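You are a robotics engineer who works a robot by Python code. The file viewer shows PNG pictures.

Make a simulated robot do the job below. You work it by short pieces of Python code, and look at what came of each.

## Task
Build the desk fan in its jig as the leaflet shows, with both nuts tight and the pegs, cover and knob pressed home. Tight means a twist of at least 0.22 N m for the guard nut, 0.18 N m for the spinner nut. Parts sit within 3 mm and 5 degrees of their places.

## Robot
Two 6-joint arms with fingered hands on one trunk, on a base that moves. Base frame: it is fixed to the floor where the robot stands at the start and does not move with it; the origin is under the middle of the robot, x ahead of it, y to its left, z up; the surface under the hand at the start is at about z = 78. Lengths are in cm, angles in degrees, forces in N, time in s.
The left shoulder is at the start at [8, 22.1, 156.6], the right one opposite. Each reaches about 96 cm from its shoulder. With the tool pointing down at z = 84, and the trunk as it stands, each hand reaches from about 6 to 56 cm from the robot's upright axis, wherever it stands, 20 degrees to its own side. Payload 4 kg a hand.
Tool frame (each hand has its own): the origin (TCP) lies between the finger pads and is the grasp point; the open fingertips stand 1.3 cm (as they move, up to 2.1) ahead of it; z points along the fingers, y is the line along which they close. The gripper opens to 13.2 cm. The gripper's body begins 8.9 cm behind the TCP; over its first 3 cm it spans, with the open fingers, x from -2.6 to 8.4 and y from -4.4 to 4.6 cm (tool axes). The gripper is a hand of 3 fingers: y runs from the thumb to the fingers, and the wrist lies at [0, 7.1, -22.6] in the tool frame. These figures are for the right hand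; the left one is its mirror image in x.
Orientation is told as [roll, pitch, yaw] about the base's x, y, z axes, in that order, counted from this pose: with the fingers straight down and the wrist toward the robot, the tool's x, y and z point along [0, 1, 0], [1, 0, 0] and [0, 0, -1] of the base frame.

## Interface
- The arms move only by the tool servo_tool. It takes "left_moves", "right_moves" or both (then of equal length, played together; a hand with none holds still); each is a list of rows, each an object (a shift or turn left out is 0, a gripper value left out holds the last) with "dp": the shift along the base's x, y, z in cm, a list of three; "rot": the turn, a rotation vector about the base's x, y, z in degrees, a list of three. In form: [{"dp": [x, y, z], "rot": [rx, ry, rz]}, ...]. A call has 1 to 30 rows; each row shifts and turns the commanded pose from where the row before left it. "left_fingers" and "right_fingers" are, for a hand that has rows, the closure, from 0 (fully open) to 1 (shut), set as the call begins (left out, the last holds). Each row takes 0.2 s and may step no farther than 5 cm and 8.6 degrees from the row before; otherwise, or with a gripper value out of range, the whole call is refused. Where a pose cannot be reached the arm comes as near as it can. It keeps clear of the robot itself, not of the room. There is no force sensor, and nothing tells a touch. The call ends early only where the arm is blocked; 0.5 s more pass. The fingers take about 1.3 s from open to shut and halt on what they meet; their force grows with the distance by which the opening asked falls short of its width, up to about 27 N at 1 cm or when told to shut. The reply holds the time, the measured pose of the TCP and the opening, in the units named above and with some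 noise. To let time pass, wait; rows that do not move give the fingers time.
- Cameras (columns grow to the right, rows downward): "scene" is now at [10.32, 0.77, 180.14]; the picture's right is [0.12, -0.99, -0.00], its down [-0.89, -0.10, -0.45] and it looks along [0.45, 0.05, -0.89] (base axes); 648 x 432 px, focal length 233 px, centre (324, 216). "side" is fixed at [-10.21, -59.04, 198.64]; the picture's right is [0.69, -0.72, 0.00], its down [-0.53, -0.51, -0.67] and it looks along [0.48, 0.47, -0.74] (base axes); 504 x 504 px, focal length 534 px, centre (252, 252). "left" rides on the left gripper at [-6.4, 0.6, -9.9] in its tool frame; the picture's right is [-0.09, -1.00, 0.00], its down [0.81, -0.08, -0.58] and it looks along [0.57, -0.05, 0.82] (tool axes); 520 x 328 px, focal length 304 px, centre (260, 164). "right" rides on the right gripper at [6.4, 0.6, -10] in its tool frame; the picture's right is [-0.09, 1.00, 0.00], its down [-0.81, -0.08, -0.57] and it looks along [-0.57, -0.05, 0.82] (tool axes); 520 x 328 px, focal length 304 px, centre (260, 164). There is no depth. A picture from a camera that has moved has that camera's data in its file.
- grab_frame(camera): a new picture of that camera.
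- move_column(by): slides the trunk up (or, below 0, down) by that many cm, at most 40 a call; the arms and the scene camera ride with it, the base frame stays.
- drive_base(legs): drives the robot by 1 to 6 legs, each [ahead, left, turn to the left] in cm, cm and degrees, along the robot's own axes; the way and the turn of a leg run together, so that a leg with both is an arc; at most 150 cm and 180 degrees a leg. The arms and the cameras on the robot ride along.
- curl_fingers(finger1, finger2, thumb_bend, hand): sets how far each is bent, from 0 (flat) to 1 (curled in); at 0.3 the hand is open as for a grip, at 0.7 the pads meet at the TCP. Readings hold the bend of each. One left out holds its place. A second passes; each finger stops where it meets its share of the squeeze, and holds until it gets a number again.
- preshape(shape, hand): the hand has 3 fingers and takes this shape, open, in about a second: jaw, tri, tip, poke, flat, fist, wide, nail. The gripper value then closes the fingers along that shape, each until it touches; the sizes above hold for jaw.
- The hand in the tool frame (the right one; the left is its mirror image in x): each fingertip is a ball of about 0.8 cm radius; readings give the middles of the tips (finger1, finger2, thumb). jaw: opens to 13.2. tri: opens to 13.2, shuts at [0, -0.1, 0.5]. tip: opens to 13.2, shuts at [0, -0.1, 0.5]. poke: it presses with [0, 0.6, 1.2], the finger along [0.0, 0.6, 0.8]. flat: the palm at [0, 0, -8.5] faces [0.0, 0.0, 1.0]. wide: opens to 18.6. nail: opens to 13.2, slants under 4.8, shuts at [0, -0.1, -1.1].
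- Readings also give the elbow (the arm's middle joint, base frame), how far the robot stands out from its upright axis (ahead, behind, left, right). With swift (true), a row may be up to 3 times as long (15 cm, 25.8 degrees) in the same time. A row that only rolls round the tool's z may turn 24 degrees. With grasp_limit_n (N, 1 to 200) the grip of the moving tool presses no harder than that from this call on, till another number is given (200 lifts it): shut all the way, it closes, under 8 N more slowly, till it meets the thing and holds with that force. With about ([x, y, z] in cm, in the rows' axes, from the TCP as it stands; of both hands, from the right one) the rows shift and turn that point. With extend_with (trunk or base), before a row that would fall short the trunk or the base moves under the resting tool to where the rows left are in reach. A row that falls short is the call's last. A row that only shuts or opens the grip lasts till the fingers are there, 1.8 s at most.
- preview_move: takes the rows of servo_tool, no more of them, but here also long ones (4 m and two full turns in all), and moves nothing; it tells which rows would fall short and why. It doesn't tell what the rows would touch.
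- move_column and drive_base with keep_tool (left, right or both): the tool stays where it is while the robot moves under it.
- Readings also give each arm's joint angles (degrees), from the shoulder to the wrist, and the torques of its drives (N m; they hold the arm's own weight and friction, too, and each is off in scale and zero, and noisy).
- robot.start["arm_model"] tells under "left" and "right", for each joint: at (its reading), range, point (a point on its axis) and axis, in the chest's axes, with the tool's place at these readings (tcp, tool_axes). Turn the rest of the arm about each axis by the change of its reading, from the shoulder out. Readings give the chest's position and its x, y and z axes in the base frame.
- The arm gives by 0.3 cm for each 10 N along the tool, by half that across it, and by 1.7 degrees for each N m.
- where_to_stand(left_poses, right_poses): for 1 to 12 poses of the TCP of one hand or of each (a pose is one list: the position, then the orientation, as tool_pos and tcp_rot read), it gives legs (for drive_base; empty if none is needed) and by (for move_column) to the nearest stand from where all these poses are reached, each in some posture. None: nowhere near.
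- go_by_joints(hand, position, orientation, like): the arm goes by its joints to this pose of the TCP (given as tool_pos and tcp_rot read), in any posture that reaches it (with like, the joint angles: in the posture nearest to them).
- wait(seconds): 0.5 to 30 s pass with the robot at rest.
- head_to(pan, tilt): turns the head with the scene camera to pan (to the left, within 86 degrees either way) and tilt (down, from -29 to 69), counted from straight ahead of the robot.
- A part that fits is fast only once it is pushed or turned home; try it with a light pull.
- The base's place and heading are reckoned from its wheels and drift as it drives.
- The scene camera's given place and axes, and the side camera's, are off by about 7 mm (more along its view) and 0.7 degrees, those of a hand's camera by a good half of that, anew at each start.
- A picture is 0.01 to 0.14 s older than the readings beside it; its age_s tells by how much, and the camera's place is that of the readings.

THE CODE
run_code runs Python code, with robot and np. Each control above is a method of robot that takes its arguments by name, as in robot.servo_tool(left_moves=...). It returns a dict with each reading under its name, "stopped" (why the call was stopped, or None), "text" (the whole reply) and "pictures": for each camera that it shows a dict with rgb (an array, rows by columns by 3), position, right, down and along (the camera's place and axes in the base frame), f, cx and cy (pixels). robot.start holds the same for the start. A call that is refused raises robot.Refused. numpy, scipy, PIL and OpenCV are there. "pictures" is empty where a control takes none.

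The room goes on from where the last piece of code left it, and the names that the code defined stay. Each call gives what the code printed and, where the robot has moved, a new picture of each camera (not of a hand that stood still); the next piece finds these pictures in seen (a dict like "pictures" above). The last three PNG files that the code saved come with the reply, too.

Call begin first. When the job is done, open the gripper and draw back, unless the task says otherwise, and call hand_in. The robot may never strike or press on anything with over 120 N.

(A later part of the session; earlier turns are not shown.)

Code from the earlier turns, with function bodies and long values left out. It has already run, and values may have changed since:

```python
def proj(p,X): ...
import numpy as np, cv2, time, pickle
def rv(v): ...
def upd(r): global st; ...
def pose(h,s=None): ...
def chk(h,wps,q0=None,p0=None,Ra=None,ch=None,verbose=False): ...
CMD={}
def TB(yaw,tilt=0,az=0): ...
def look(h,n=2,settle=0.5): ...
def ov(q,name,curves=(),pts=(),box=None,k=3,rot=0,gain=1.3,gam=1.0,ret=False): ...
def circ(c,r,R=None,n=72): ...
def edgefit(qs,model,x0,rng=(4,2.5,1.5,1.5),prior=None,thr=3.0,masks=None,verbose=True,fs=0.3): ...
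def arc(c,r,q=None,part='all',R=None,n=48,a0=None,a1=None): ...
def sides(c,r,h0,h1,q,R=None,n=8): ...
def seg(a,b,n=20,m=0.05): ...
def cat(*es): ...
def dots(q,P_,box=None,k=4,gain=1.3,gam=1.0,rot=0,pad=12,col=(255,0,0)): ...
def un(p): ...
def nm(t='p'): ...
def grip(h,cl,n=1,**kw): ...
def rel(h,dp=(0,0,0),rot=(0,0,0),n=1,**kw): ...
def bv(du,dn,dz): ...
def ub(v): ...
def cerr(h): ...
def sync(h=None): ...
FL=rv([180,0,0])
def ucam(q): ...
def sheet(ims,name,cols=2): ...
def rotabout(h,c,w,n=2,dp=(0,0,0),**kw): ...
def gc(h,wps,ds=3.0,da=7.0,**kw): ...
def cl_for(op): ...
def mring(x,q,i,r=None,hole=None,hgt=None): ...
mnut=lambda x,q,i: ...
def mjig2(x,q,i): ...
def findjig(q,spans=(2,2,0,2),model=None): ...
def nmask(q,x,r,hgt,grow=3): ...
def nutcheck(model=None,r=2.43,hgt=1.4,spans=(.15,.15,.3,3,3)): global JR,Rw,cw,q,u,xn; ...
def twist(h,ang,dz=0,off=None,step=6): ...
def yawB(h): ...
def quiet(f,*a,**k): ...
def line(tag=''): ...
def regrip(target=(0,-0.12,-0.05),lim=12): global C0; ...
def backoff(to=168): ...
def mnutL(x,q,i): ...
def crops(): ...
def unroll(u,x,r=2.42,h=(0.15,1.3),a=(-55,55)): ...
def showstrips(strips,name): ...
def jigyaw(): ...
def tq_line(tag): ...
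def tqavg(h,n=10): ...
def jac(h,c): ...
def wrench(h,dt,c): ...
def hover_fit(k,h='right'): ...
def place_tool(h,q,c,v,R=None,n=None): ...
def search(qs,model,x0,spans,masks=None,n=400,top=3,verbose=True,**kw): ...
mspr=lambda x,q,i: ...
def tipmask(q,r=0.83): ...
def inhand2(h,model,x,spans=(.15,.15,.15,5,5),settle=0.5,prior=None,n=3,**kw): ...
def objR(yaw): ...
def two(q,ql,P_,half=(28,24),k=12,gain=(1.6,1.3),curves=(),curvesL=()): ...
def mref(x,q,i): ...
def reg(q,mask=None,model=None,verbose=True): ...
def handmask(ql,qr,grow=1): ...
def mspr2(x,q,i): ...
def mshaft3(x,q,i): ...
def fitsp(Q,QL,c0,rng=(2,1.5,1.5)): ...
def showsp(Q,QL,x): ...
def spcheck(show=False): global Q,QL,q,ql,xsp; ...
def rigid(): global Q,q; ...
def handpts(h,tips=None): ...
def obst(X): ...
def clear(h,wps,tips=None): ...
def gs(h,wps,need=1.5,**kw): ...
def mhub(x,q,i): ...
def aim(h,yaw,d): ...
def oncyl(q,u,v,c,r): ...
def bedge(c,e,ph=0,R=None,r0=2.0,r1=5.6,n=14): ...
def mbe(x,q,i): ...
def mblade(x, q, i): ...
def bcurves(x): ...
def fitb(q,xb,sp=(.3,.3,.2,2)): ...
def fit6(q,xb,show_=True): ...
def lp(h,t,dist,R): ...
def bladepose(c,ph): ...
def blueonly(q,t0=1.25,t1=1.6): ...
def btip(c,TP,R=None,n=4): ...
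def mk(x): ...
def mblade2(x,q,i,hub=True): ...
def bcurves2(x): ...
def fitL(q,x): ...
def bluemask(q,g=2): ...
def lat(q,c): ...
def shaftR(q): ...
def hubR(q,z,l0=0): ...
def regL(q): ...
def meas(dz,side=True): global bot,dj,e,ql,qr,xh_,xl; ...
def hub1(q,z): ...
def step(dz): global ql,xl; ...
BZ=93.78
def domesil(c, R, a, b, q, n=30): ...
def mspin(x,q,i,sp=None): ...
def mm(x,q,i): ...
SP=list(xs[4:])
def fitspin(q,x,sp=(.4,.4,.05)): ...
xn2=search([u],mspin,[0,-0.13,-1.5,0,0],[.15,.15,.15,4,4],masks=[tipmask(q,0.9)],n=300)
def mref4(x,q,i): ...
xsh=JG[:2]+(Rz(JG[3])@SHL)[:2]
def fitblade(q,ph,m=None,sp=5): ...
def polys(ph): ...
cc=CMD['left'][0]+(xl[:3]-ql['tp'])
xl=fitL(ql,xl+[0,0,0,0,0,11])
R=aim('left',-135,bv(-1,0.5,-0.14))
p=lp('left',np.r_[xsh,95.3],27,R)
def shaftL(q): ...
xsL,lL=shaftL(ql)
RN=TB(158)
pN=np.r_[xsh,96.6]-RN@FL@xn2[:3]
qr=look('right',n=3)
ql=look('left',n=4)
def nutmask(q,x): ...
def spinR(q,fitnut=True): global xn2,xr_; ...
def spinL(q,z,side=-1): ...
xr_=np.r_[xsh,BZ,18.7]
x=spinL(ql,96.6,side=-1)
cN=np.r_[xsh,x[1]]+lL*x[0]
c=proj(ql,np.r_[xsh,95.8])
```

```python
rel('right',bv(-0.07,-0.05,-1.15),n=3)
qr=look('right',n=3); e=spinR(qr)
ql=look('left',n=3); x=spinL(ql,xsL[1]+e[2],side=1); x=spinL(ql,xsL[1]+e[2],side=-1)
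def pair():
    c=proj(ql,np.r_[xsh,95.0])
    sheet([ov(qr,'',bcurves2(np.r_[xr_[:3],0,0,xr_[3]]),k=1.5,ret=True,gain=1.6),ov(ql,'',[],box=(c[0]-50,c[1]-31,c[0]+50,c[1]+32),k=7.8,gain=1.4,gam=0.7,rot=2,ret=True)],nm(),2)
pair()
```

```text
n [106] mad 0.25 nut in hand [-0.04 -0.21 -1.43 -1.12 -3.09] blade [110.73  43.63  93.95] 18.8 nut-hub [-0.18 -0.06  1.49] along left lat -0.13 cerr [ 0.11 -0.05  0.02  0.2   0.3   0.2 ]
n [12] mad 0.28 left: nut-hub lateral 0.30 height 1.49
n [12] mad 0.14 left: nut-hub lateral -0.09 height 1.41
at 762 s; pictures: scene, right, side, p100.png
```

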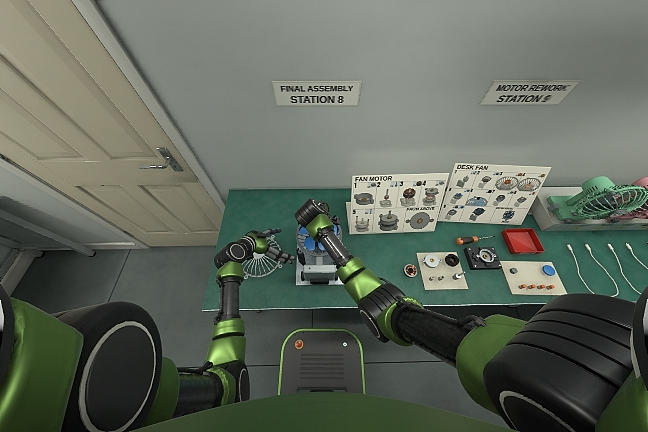

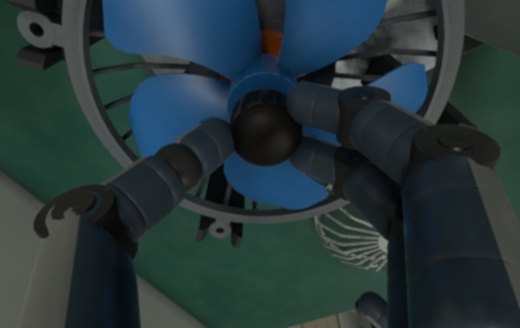

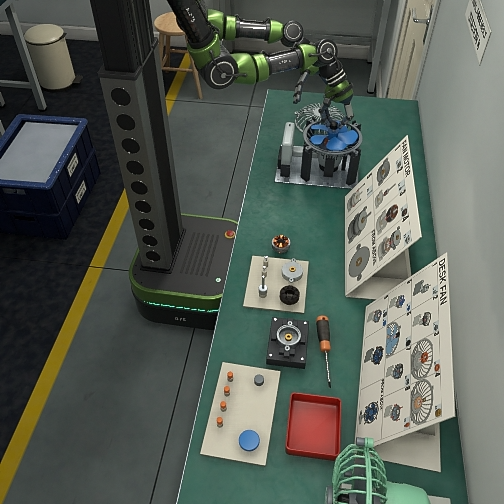

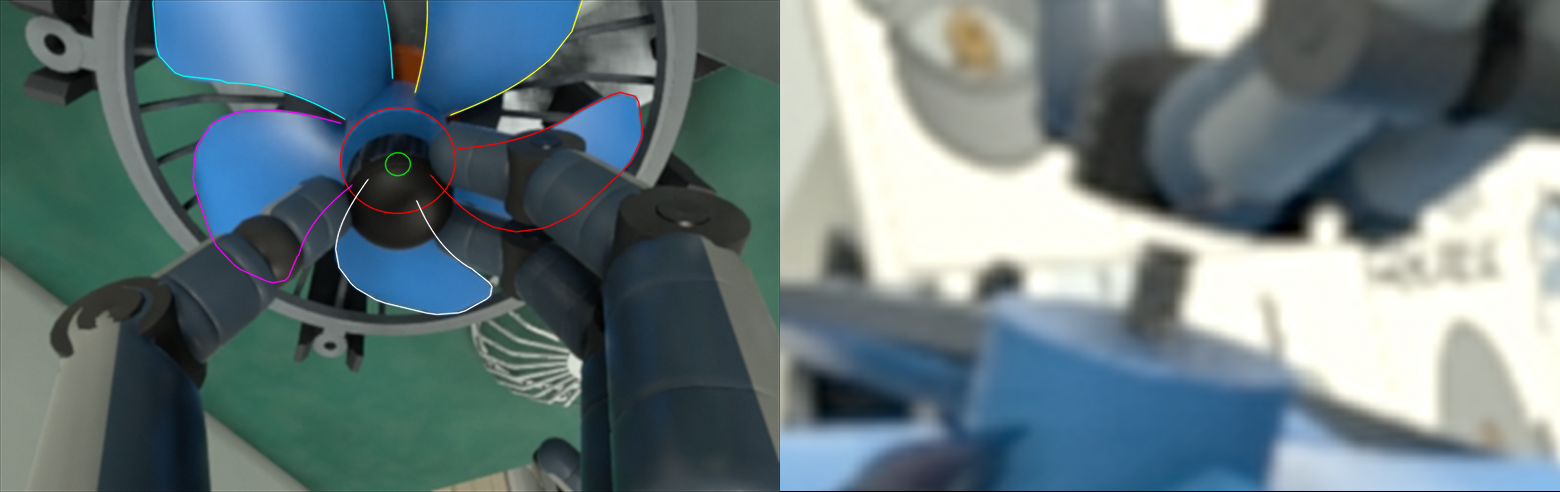

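```python
rel('right',bv(0.1,0.05,-0.1),n=1)
qr=look('right',n=3); e=spinR(qr)
ql=look('left',n=3); x=spinL(ql,xsL[1]+e[2],side=-1); pair()
```

```text
n [107] mad 0.26 nut in hand [-0.04 -0.21 -1.44 -1.12 -3.38] blade [110.57  43.64  94.02] 18.8 nut-hub [-0.1  -0.05  1.4 ] along left lat -0.09 cerr [-0.13 -0.03  0.02  0.2   0.3   0.2 ]
n [12] mad 0.14 left: nut-hub lateral -0.05 height 1.32
at 763 s; pictures: scene, side, p101.png
```

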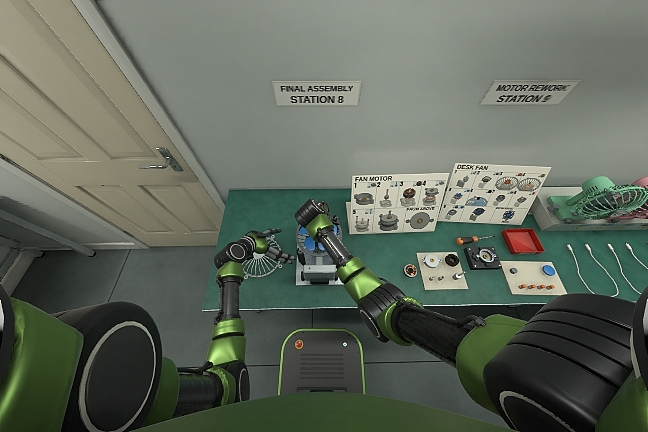

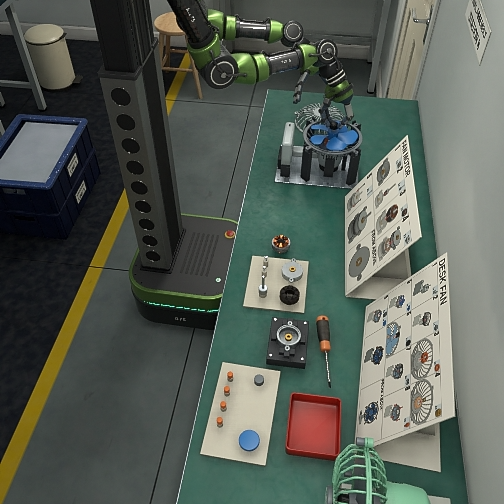

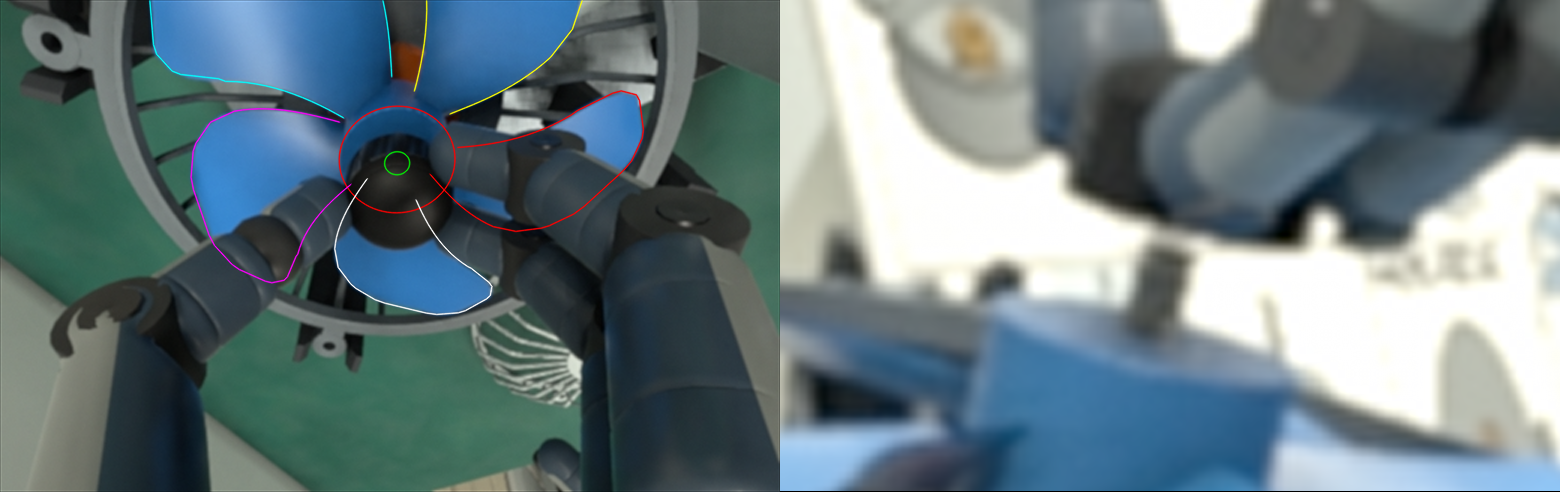

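```python
rel('right',bv(0.07,0.04,-0.25),n=1)
qr=look('right',n=2); e=spinR(qr); 
for i in range(5):
    z0=e[2]; rel('right',[0,0,-0.18],n=1)
    qr=look('right',n=2); e=spinR(qr)
    if z0-e[2]<0.07 or cerr('right')[2]>0.25: print('stall'); break
ql=look('left',n=3); pair()
```

```text
n [107] mad 0.28 nut in hand [-0.03 -0.18 -1.4  -2.99 -2.73] blade [110.71  43.68  94.01] 18.9 nut-hub [-0.06 -0.02  1.28] along left lat -0.05 cerr [ 0.   -0.14  0.12  0.2   0.3   0.2 ]
n [112] mad 0.29 nut in hand [-0.04 -0.18 -1.38 -2.28 -3.11] blade [110.67  43.68  94.04] 18.8 nut-hub [-0.03 -0.08  1.09] along left lat -0.08 cerr [ 0.04 -0.2   0.16  0.2   0.3   0.2 ]
n [110] mad 0.26 nut in hand [-0.02 -0.19 -1.36 -2.17 -2.41] blade [110.68  43.64  94.1 ] 18.8 nut-hub [-0.01 -0.05  0.92] along left lat -0.05 cerr [ 0.02 -0.14  0.17  0.2   0.3   0.2 ]
n [113] mad 0.24 nut in hand [-0.03 -0.19 -1.37 -2.08 -1.14] blade [110.69  43.7   93.96] 18.8 nut-hub [ 0.01 -0.04  0.78] along left lat -0.03 cerr [ 0.09 -0.11  0.06  0.2   0.3   0.2 ]
n [116] mad 0.28 nut in hand [-0.06 -0.18 -1.38 -1.62  0.14] blade [110.72  43.61  94.07] 18.9 nut-hub [-0.03  0.01  0.55] along left lat -0.00 cerr [ 0.03 -0.16  0.21  0.2   0.3   0.2 ]
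n [113] mad 0.32 nut in hand [-0.07 -0.2  -1.32 -1.48  0.44] blade [110.71  43.68  94.07] 18.9 nut-hub [-0.02  0.02  0.54] along left lat 0.01 cerr [ 0.06 -0.12  0.3   0.2   0.3   0.2 ]
stall
at 770 s; pictures: scene, right, side, p102.png
```

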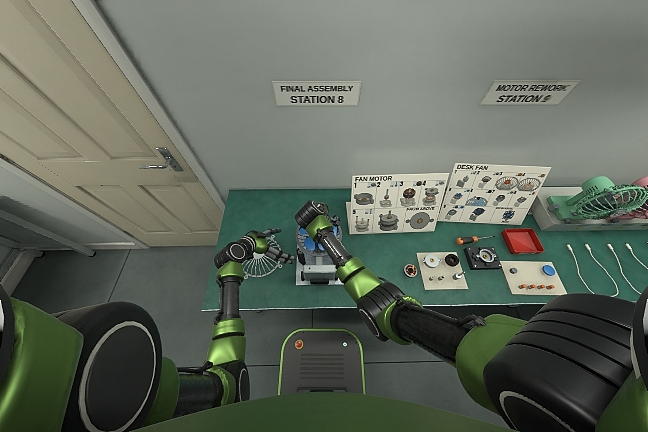

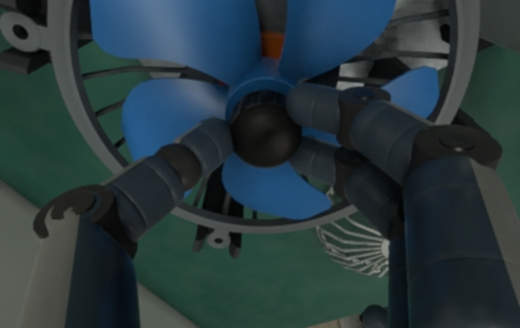

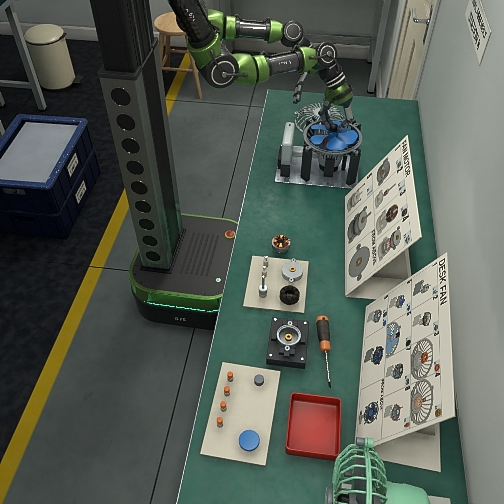

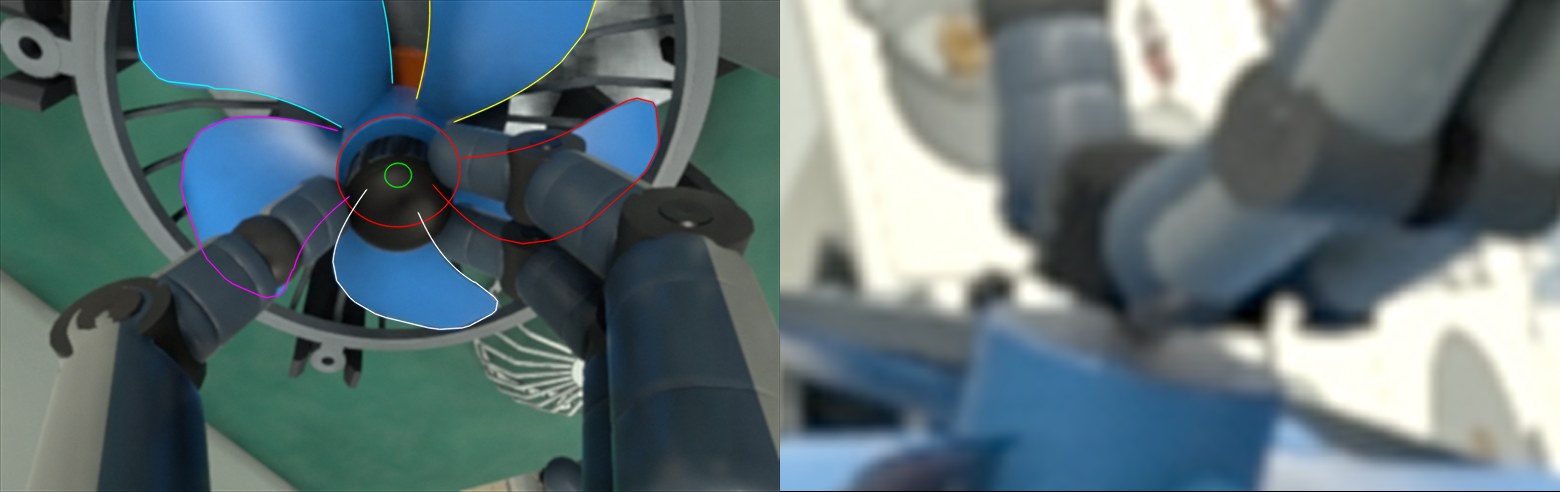

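```python
off2=xn2[:2].copy()
for i in range(2):
    twist('right',-45,dz=0.0,off=off2)
    qr=look('right',n=2); print(yawB('right')); e=spinR(qr)
ql=look('left',n=3); pair()
```

```text
112.89999999999998
n [101] mad 0.23 nut in hand [-0.07 -0.22 -1.31 -2.31 -1.61] blade [110.75  43.78  94.  ] 18.7 nut-hub [-0.02 -0.02  0.56] along left lat -0.03 cerr [ 0.    0.    0.15 -0.22 -0.01 -0.1 ]
68.0
n [122] mad 0.21 nut in hand [-0.08 -0.29 -1.29 -6.53 -0.59] blade [110.79  43.78  94.03] 18.9 nut-hub [0.04 0.03 0.53] along left lat 0.04 cerr [ 0.02  0.    0.17 -0.06 -0.13  0.  ]
at 776 s; pictures: scene, right, side, p103.png
```

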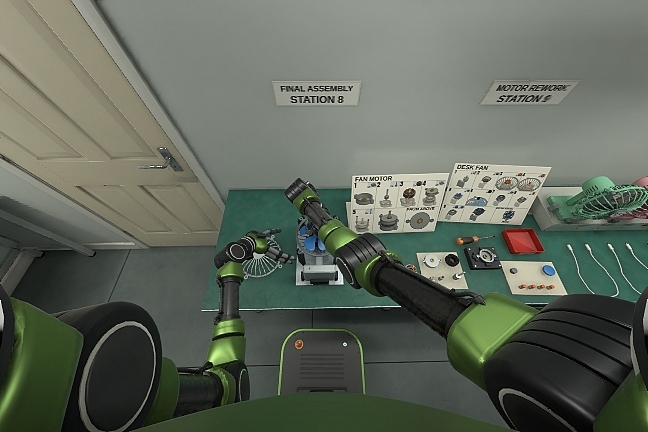

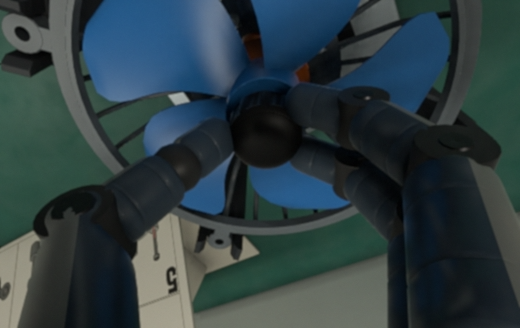

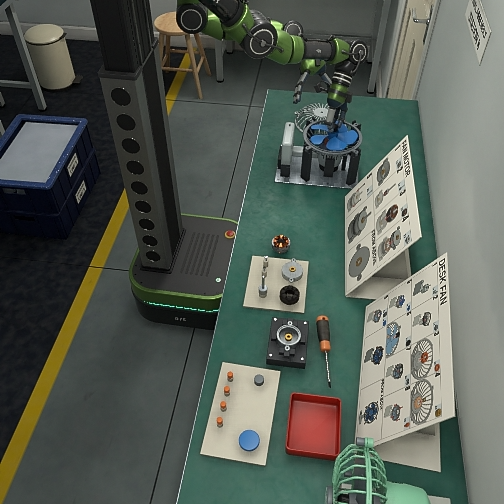

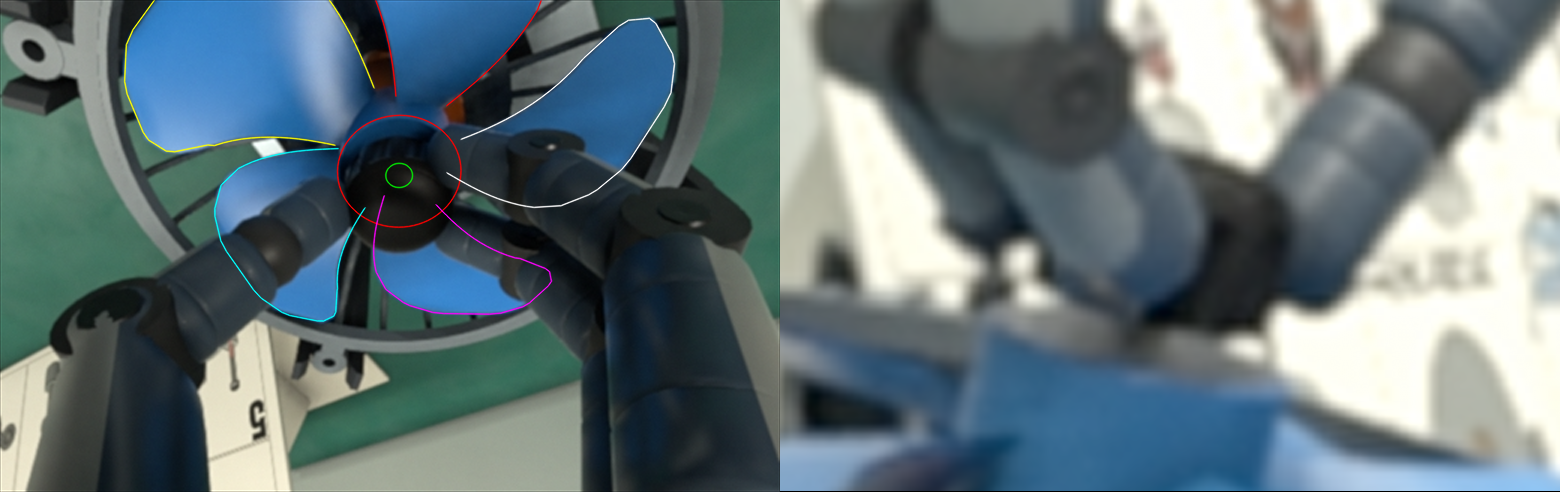

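```python
L0=ql; x=spinL(ql,xsL[1]+0.5,side=-1)
for i in range(3):
    twist('right',-57,dz=-0.04,off=off2)
    qr=look('right',n=2); print(yawB('right')); e=spinR(qr)
ql=look('left',n=4); x=spinL(ql,xsL[1]+0.4,side=-1); x=spinL(ql,xsL[1]+0.4,side=1); pair()
```

```text
n [14] mad 0.12 left: nut-hub lateral 0.05 height 0.34
11.099999999999994
n [114] mad 0.27 nut in hand [-0.1  -0.25 -1.32 -2.49 -0.04] blade [110.62  43.73  94.07] 18.9 nut-hub [-0.04  0.02  0.5 ] along left lat -0.00 cerr [-0.12 -0.15  0.28 -0.02 -0.1   0.1 ]
-45.900000000000006
n [104] mad 0.23 nut in hand [-0.07 -0.34 -1.27 -8.45  2.04] blade [110.65  43.74  94.07] 18.9 nut-hub [-0.12  0.07  0.52] along left lat 0.01 cerr [-0.02 -0.04  0.31  0.36 -0.35  0.1 ]
-102.99999999999996
n [107] mad 0.23 nut in hand [-0.05 -0.31 -1.26 -7.93  0.64] blade [110.65  43.59  94.04] 18.7 nut-hub [-0.15  0.05  0.57] along left lat -0.03 cerr [ 0.   -0.18  0.44 -0.02  0.1   0.  ]
n [14] mad 0.28 left: nut-hub lateral 0.05 height 0.23
n [10] mad 0.17 left: nut-hub lateral -0.16 height 0.22
at 785 s; pictures: scene, right, side, p104.png
```

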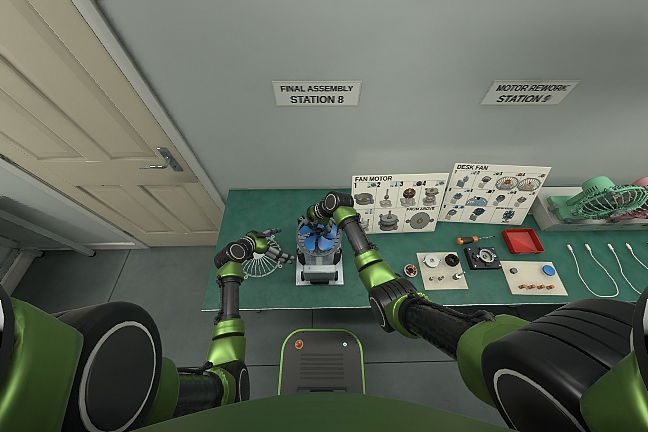

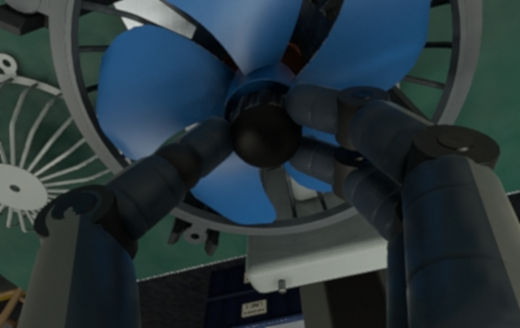

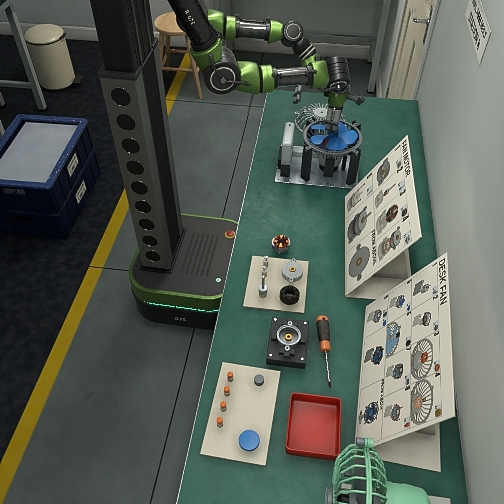

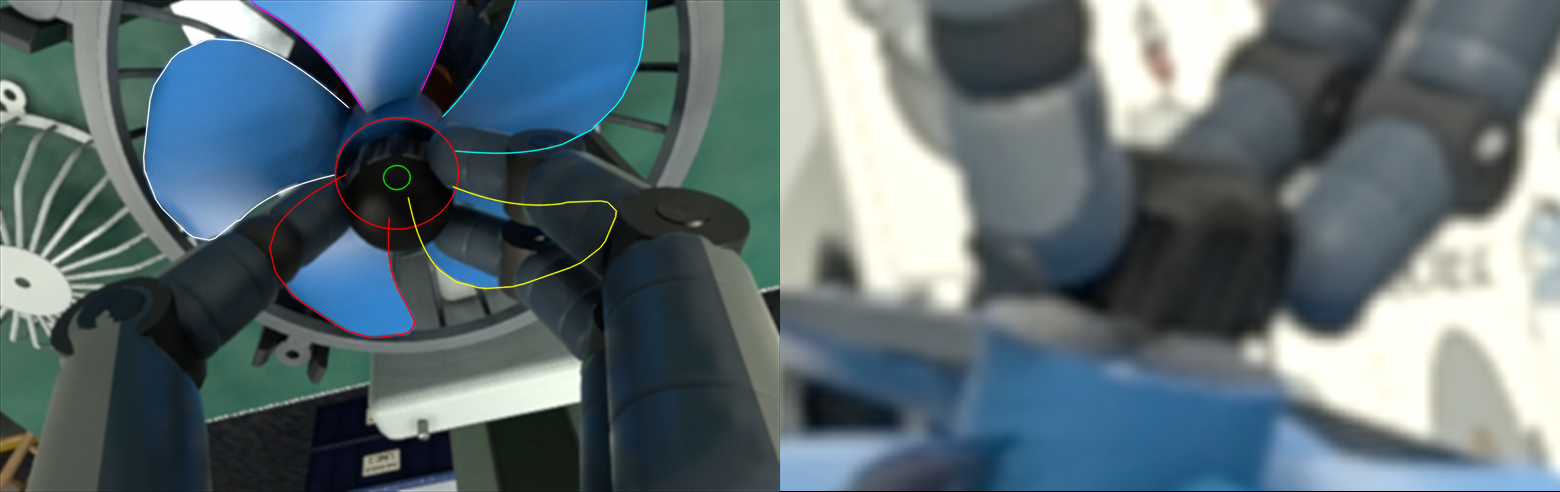

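```python
L1=ql; ims=[]
def crop(q,k=9,g=1.4,gam=0.65):
    c=proj(L0,np.r_[xsh,94.8]); return ov(q,'',[],box=(c[0]-29,c[1]-22,c[0]+29,c[1]+22),k=k,gain=g,gam=gam,rot=2,ret=True)
ims=[crop(L0),crop(L1)]
for dz in (0.4,0.3):
    rel('right',[0,0,dz],n=2); qr=look('right',n=2); e=spinR(qr); ql=look('left',n=4); x=spinL(ql,xsL[1]+0.35,side=-1); ims.append(crop(ql))
sheet(ims,nm(),2)
```

```text
n [104] mad 0.22 nut in hand [-0.05 -0.32 -1.33 -7.67  1.32] blade [110.6   43.65  94.06] 18.8 nut-hub [-0.13  0.03  0.56] along left lat -0.03 cerr [-0.09 -0.04  0.02 -0.02  0.1   0.1 ]
n [14] mad 0.3 left: nut-hub lateral 0.09 height 0.32
n [88] mad 0.32 nut in hand [-0.06 -0.32 -1.36 -7.63  2.46] blade [110.58  43.63  94.24] 18.9 nut-hub [-0.13  0.01  0.57] along left lat -0.05 cerr [-0.11 -0.19 -0.04 -0.04  0.19  0.1 ]
n [14] mad 0.21 left: nut-hub lateral -0.01 height 0.49
at 789 s; pictures: scene, right, side, p105.png
```

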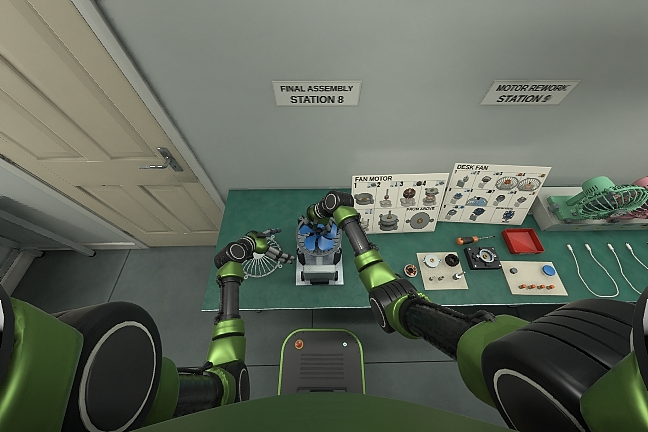

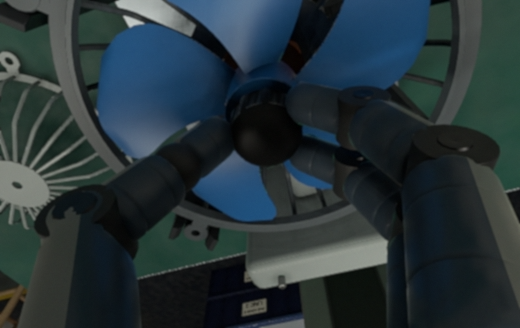

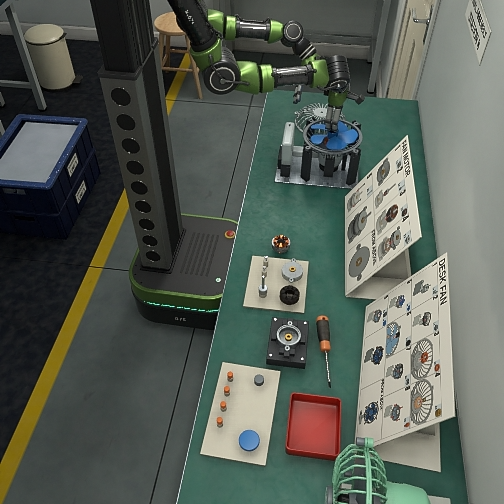

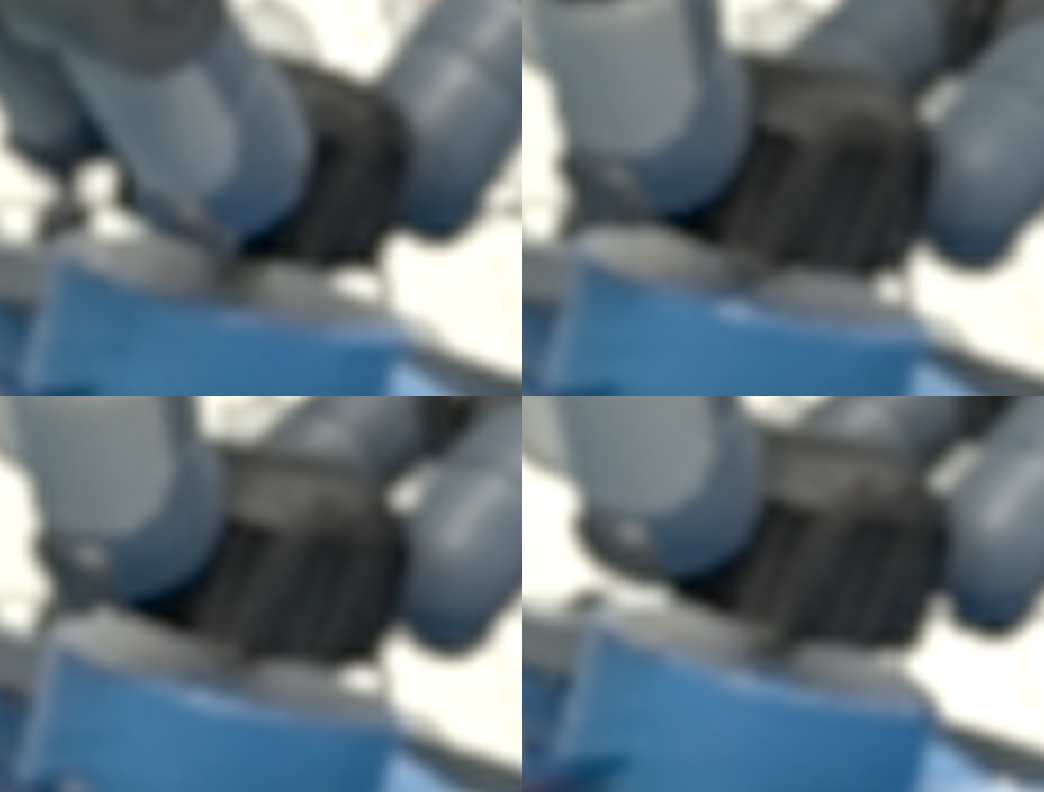

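```python
L3=ql
rel('right',[0,0,-0.45],n=3); qr=look('right',n=2); e=spinR(qr); ql=look('left',n=4); x=spinL(ql,xsL[1]+0.35,side=-1)
def dimg(a,b): return np.clip(128+3*(np.asarray(a['rgb']).astype(float)-np.asarray(b['rgb'])),0,255).astype(np.uint8)
sheet([cv2.resize(dimg(L3,L0),None,fx=1.5,fy=1.5),cv2.resize(dimg(ql,L0),None,fx=1.5,fy=1.5)],nm(),2)
```

```text
n [105] mad 0.25 nut in hand [-0.05 -0.32 -1.3  -7.94  2.92] blade [110.61  43.71  93.98] 18.8 nut-hub [-0.14  0.03  0.58] along left lat -0.03 cerr [-0.04 -0.03  0.08 -0.02  0.1   0.1 ]
n [14] mad 0.42 left: nut-hub lateral 0.12 height 0.25
at 791 s; pictures: scene, right, side, p106.png
```

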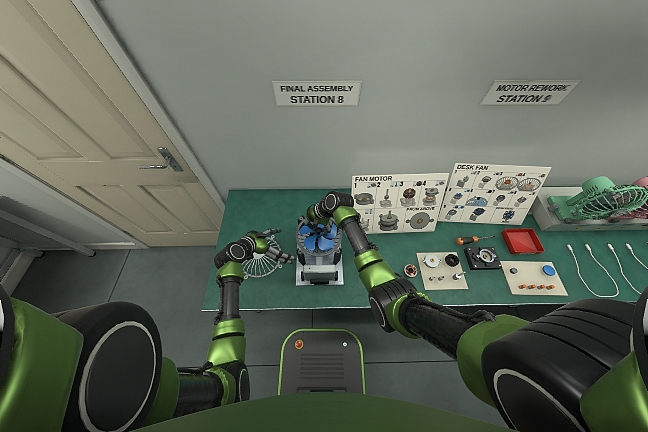

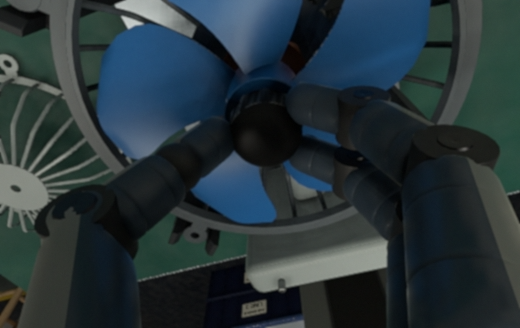

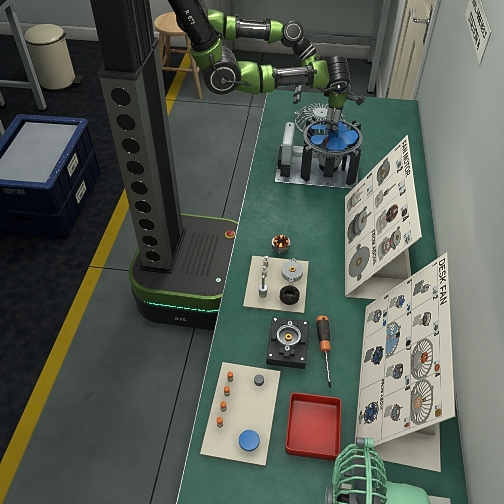

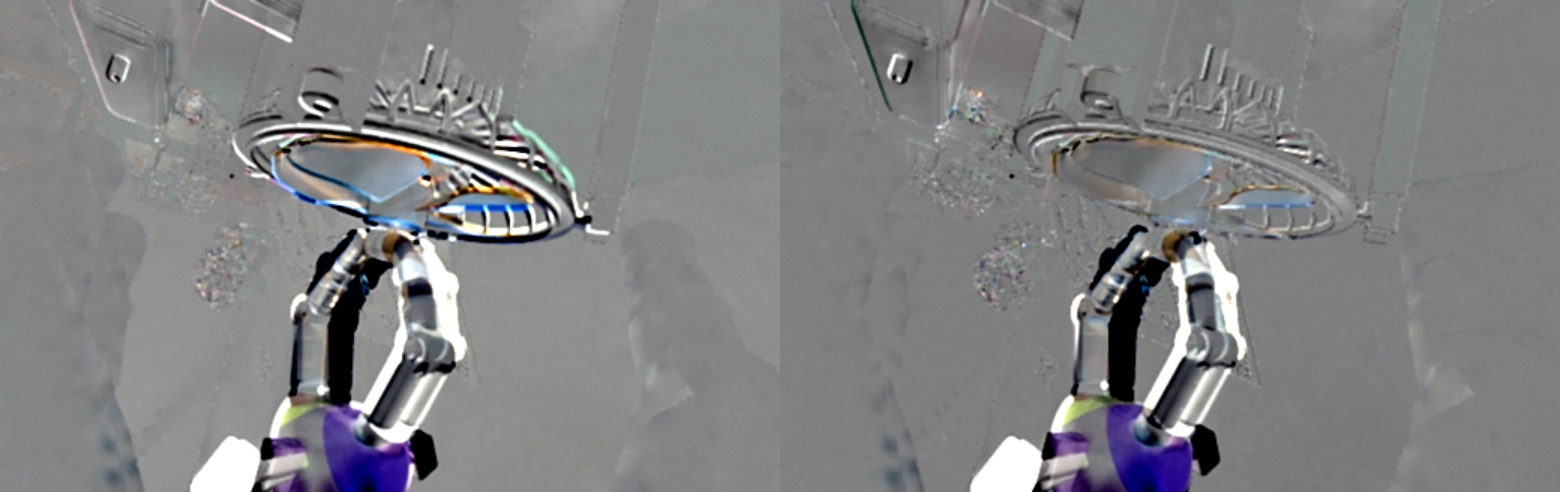

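```python
def release(yaw=160,up=2.6):
    grip('right',cl_for(3.6),n=4)
    rel('right',[0,0,up],n=3)
    twist('right',((yaw-yawB('right'))%360),off=off2,step=12)
release()
print(yawB('right'),cerr('right'))
def nutside(h0=0.5):
    global ql,xsL
    ql=look('left',n=5); l,d=lat(ql,xsh)
    xsL=edgefit([ql],lambda x,q,i:cat(arc(np.r_[xsh,x[1]]+l*x[0],1.8,q,'near',n=40),sides(np.r_[xsh,x[1]]+l*x[0],1.8,-0.9,-0.1,q,n=6)),xsL,rng=(2,1.5),verbose=False)
    def m(x,q,i):
        c=np.r_[xsh,x[1]]+l*x[0]; R=rv(d*x[2])
        return cat(sides(c,1.45,0.3,1.3,q,R=R,n=8),domesil(c+R@[0,0,SP[1]],R,SP[2],SP[3],q))
    x=search([ql],m,[xsL[0],xsL[1]+h0,0],[.1,.25,1],rng=(2,1.5),n=100)
    print('hub',xsL,'nut',x,'gap %.3f'%(x[1]-xsL[1])); return x,m
xN,mN=nutside(); NS=[(ql,xN)]
sheet([crop(ql,k=12),dots(ql,mN(xN,ql,0)[0],k=12,rot=2,gam=0.7)],nm(),2)
```

```text
grip 0.727 open 3.61 [[1.2, 2.6, 0.52], [-1.18, 2.56, 0.48], [0.02, -2.77, 0.43]] [0.59, 0.59, 0.59]
right hand out of reach, approached as far as the arm can: row 9 (row 9: joint 5 at its end (1 is at the shoulder); short by 0.1 cm and 10.0 degrees)
-7.600000000000023 [0. 0. 0. 0. 0. 0.]
n [42] mad 0.19 hub [ 0.13 93.8 ] nut [ 0.04 94.39  0.47] gap 0.587
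at 796 s; pictures: scene, right, side, p107.png
```

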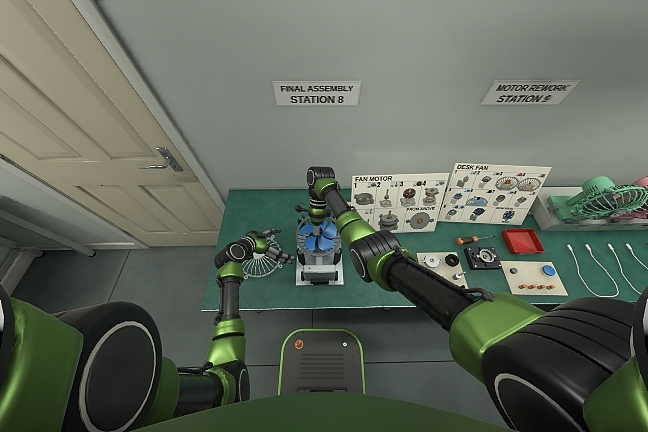

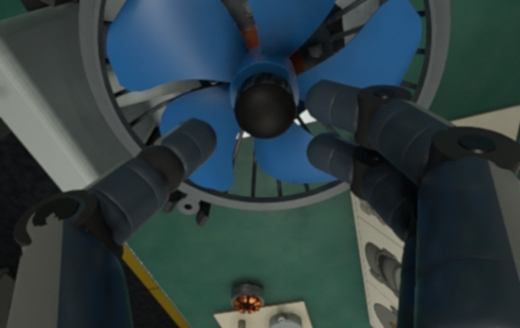

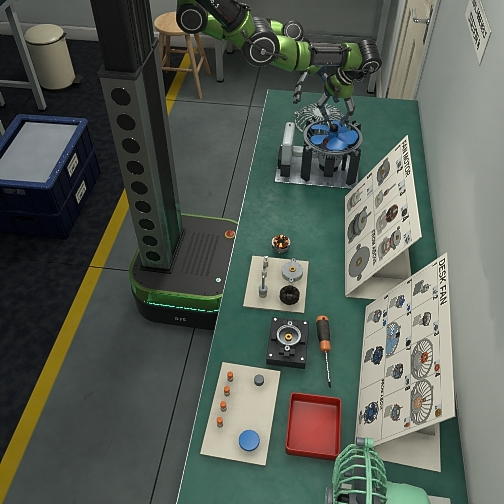

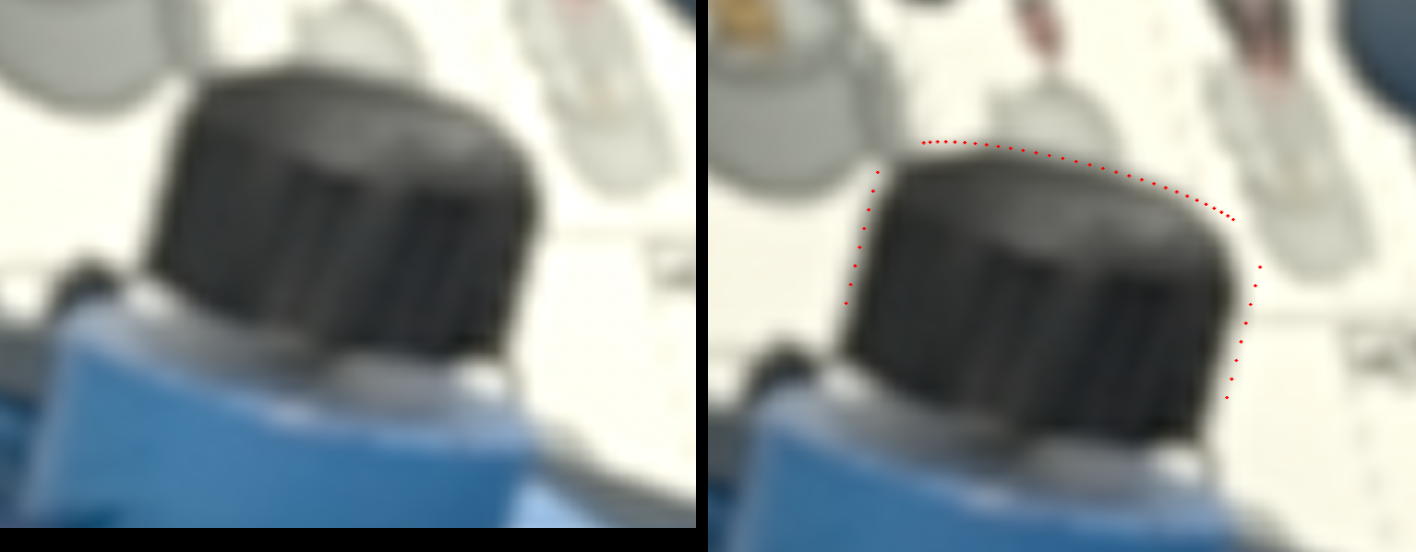

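```python
sync('right'); grip('right',cl_for(4.3),n=3)
qr=look('right',n=2)
def hubR2(q):
    global xr_
    xr_=search([blueonly(q)],lambda x,q,i:mblade2([x[0],x[1],x[2],0,0,x[3]],q,i,False),xr_,[.2,.2,.2,3],masks=[tipmask(q,1.0)],n=200,verbose=False)
    v=FL@q['tR'].T@(xr_[:3]-q['tp']); print('blade',un(xr_[:3]),xr_[3].round(1),'hub top in hand',v,'yaw',round(yawB('right'),1),'cerr',cerr('right')); return v
hubR2(qr)
off2=np.array([-0.03,-0.2])
place_tool('right',qr,xr_[:3],[*off2,-2.6],TB(yawB('right')),n=3)
twist('right',160-yawB('right'),off=off2,step=10)
qr=look('right',n=2); hubR2(qr)
place_tool('right',qr,xr_[:3],[*off2,-1.85],TB(160),n=2)
qr=look('right',n=2); hubR2(qr)
```

```text
grip 0.674 open 4.34 [[1.18, 2.94, 0.58], [-1.26, 2.99, 0.5], [0.01, -3.08, 0.37]] [0.57, 0.57, 0.57]
blade [110.55  43.79  94.02] 18.7 hub top in hand [-0.18 -0.21 -4.33] yaw -7.8 cerr [0. 0. 0. 0. 0. 0.]
blade [110.71  43.8   94.07] 18.7 hub top in hand [-0.15 -0.23 -2.69] yaw 159.7 cerr [ 0.13  0.03  0.14 -0.2  -0.24 -0.21]
blade [110.64  43.73  94.01] 18.8 hub top in hand [-0.04 -0.15 -1.85] yaw 160.1 cerr [ 0.05 -0.02  0.04 -0.25 -0.1  -0.15]
at 805 s; pictures: scene, right, side
```

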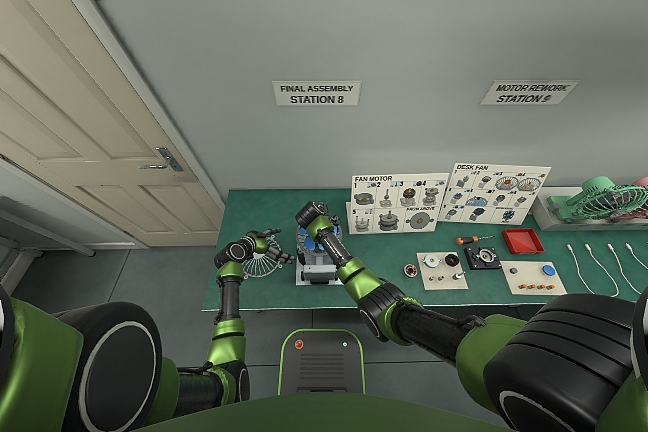

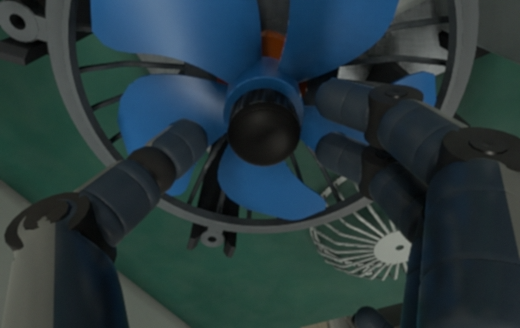

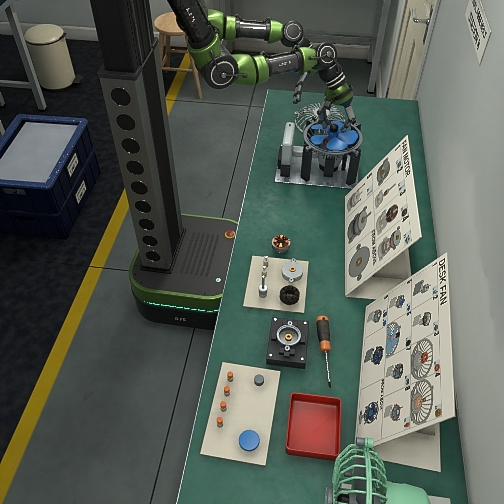

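```python
def stroke(lim=12,press=0.12,dz=-0.15,total=-260,parts=4):
    global qr
    grip('right',1.0,n=5,grasp_limit_n=lim); rel('right',[0,0,-press],n=1)
    for i in range(parts):
        twist('right',total/parts,dz=dz/parts,off=off2)
        qr=look('right',n=1,settle=0.5); hubR2(qr)
        if abs(cerr('right')[5])>1.2: print('lag'); break
def letgo():
    global qr
    p,R=pose('right'); rel('right',[0,0,max(0,min(0.3,cerr('right')[2]-0.08))],n=1)
    grip('right',cl_for(4.3),n=4); rel('right',[0,0,2.4],n=3)
stroke()
letgo(); xN,mN=nutside(); NS.append((ql,xN))
sheet([crop(NS[0][0],k=12),crop(ql,k=12)],nm(),2)
```

```text
grip 1.0 open 2.3 [[1.26, 1.82, 0.46], [-1.16, 1.83, 0.53], [0.01, -1.97, 0.41]] [0.64, 0.64, 0.63]
blade [110.68  43.87  94.05] 18.8 hub top in hand [-0.03 -0.19 -1.77] yaw 95.1 cerr [ 0.09  0.1   0.17 -0.08  0.14 -0.15]
blade [110.65  43.8   93.99] 18.8 hub top in hand [-0.01 -0.19 -1.71] yaw 30.1 cerr [-0.01  0.13  0.23  0.28 -0.26 -0.15]
blade [110.63  43.72  94.06] 18.9 hub top in hand [-0.03 -0.17 -1.71] yaw -34.5 cerr [ 0.04  0.01  0.28 -0.03 -0.01  0.25]
blade [110.64  43.59  93.98] 18.8 hub top in hand [-0.09 -0.14 -1.75] yaw -99.9 cerr [ 0.   -0.09  0.19 -0.02  0.07 -0.15]
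grip 0.674 open 4.28 [[1.23, 2.9, 0.49], [-1.19, 3.03, 0.59], [0.01, -3.08, 0.47]] [0.57, 0.57, 0.57]
n [44] mad 0.33 hub [ 0.03 93.92] nut [-0.03 94.3  -4.36] gap 0.375
at 824 s; pictures: scene, right, side, p108.png
```

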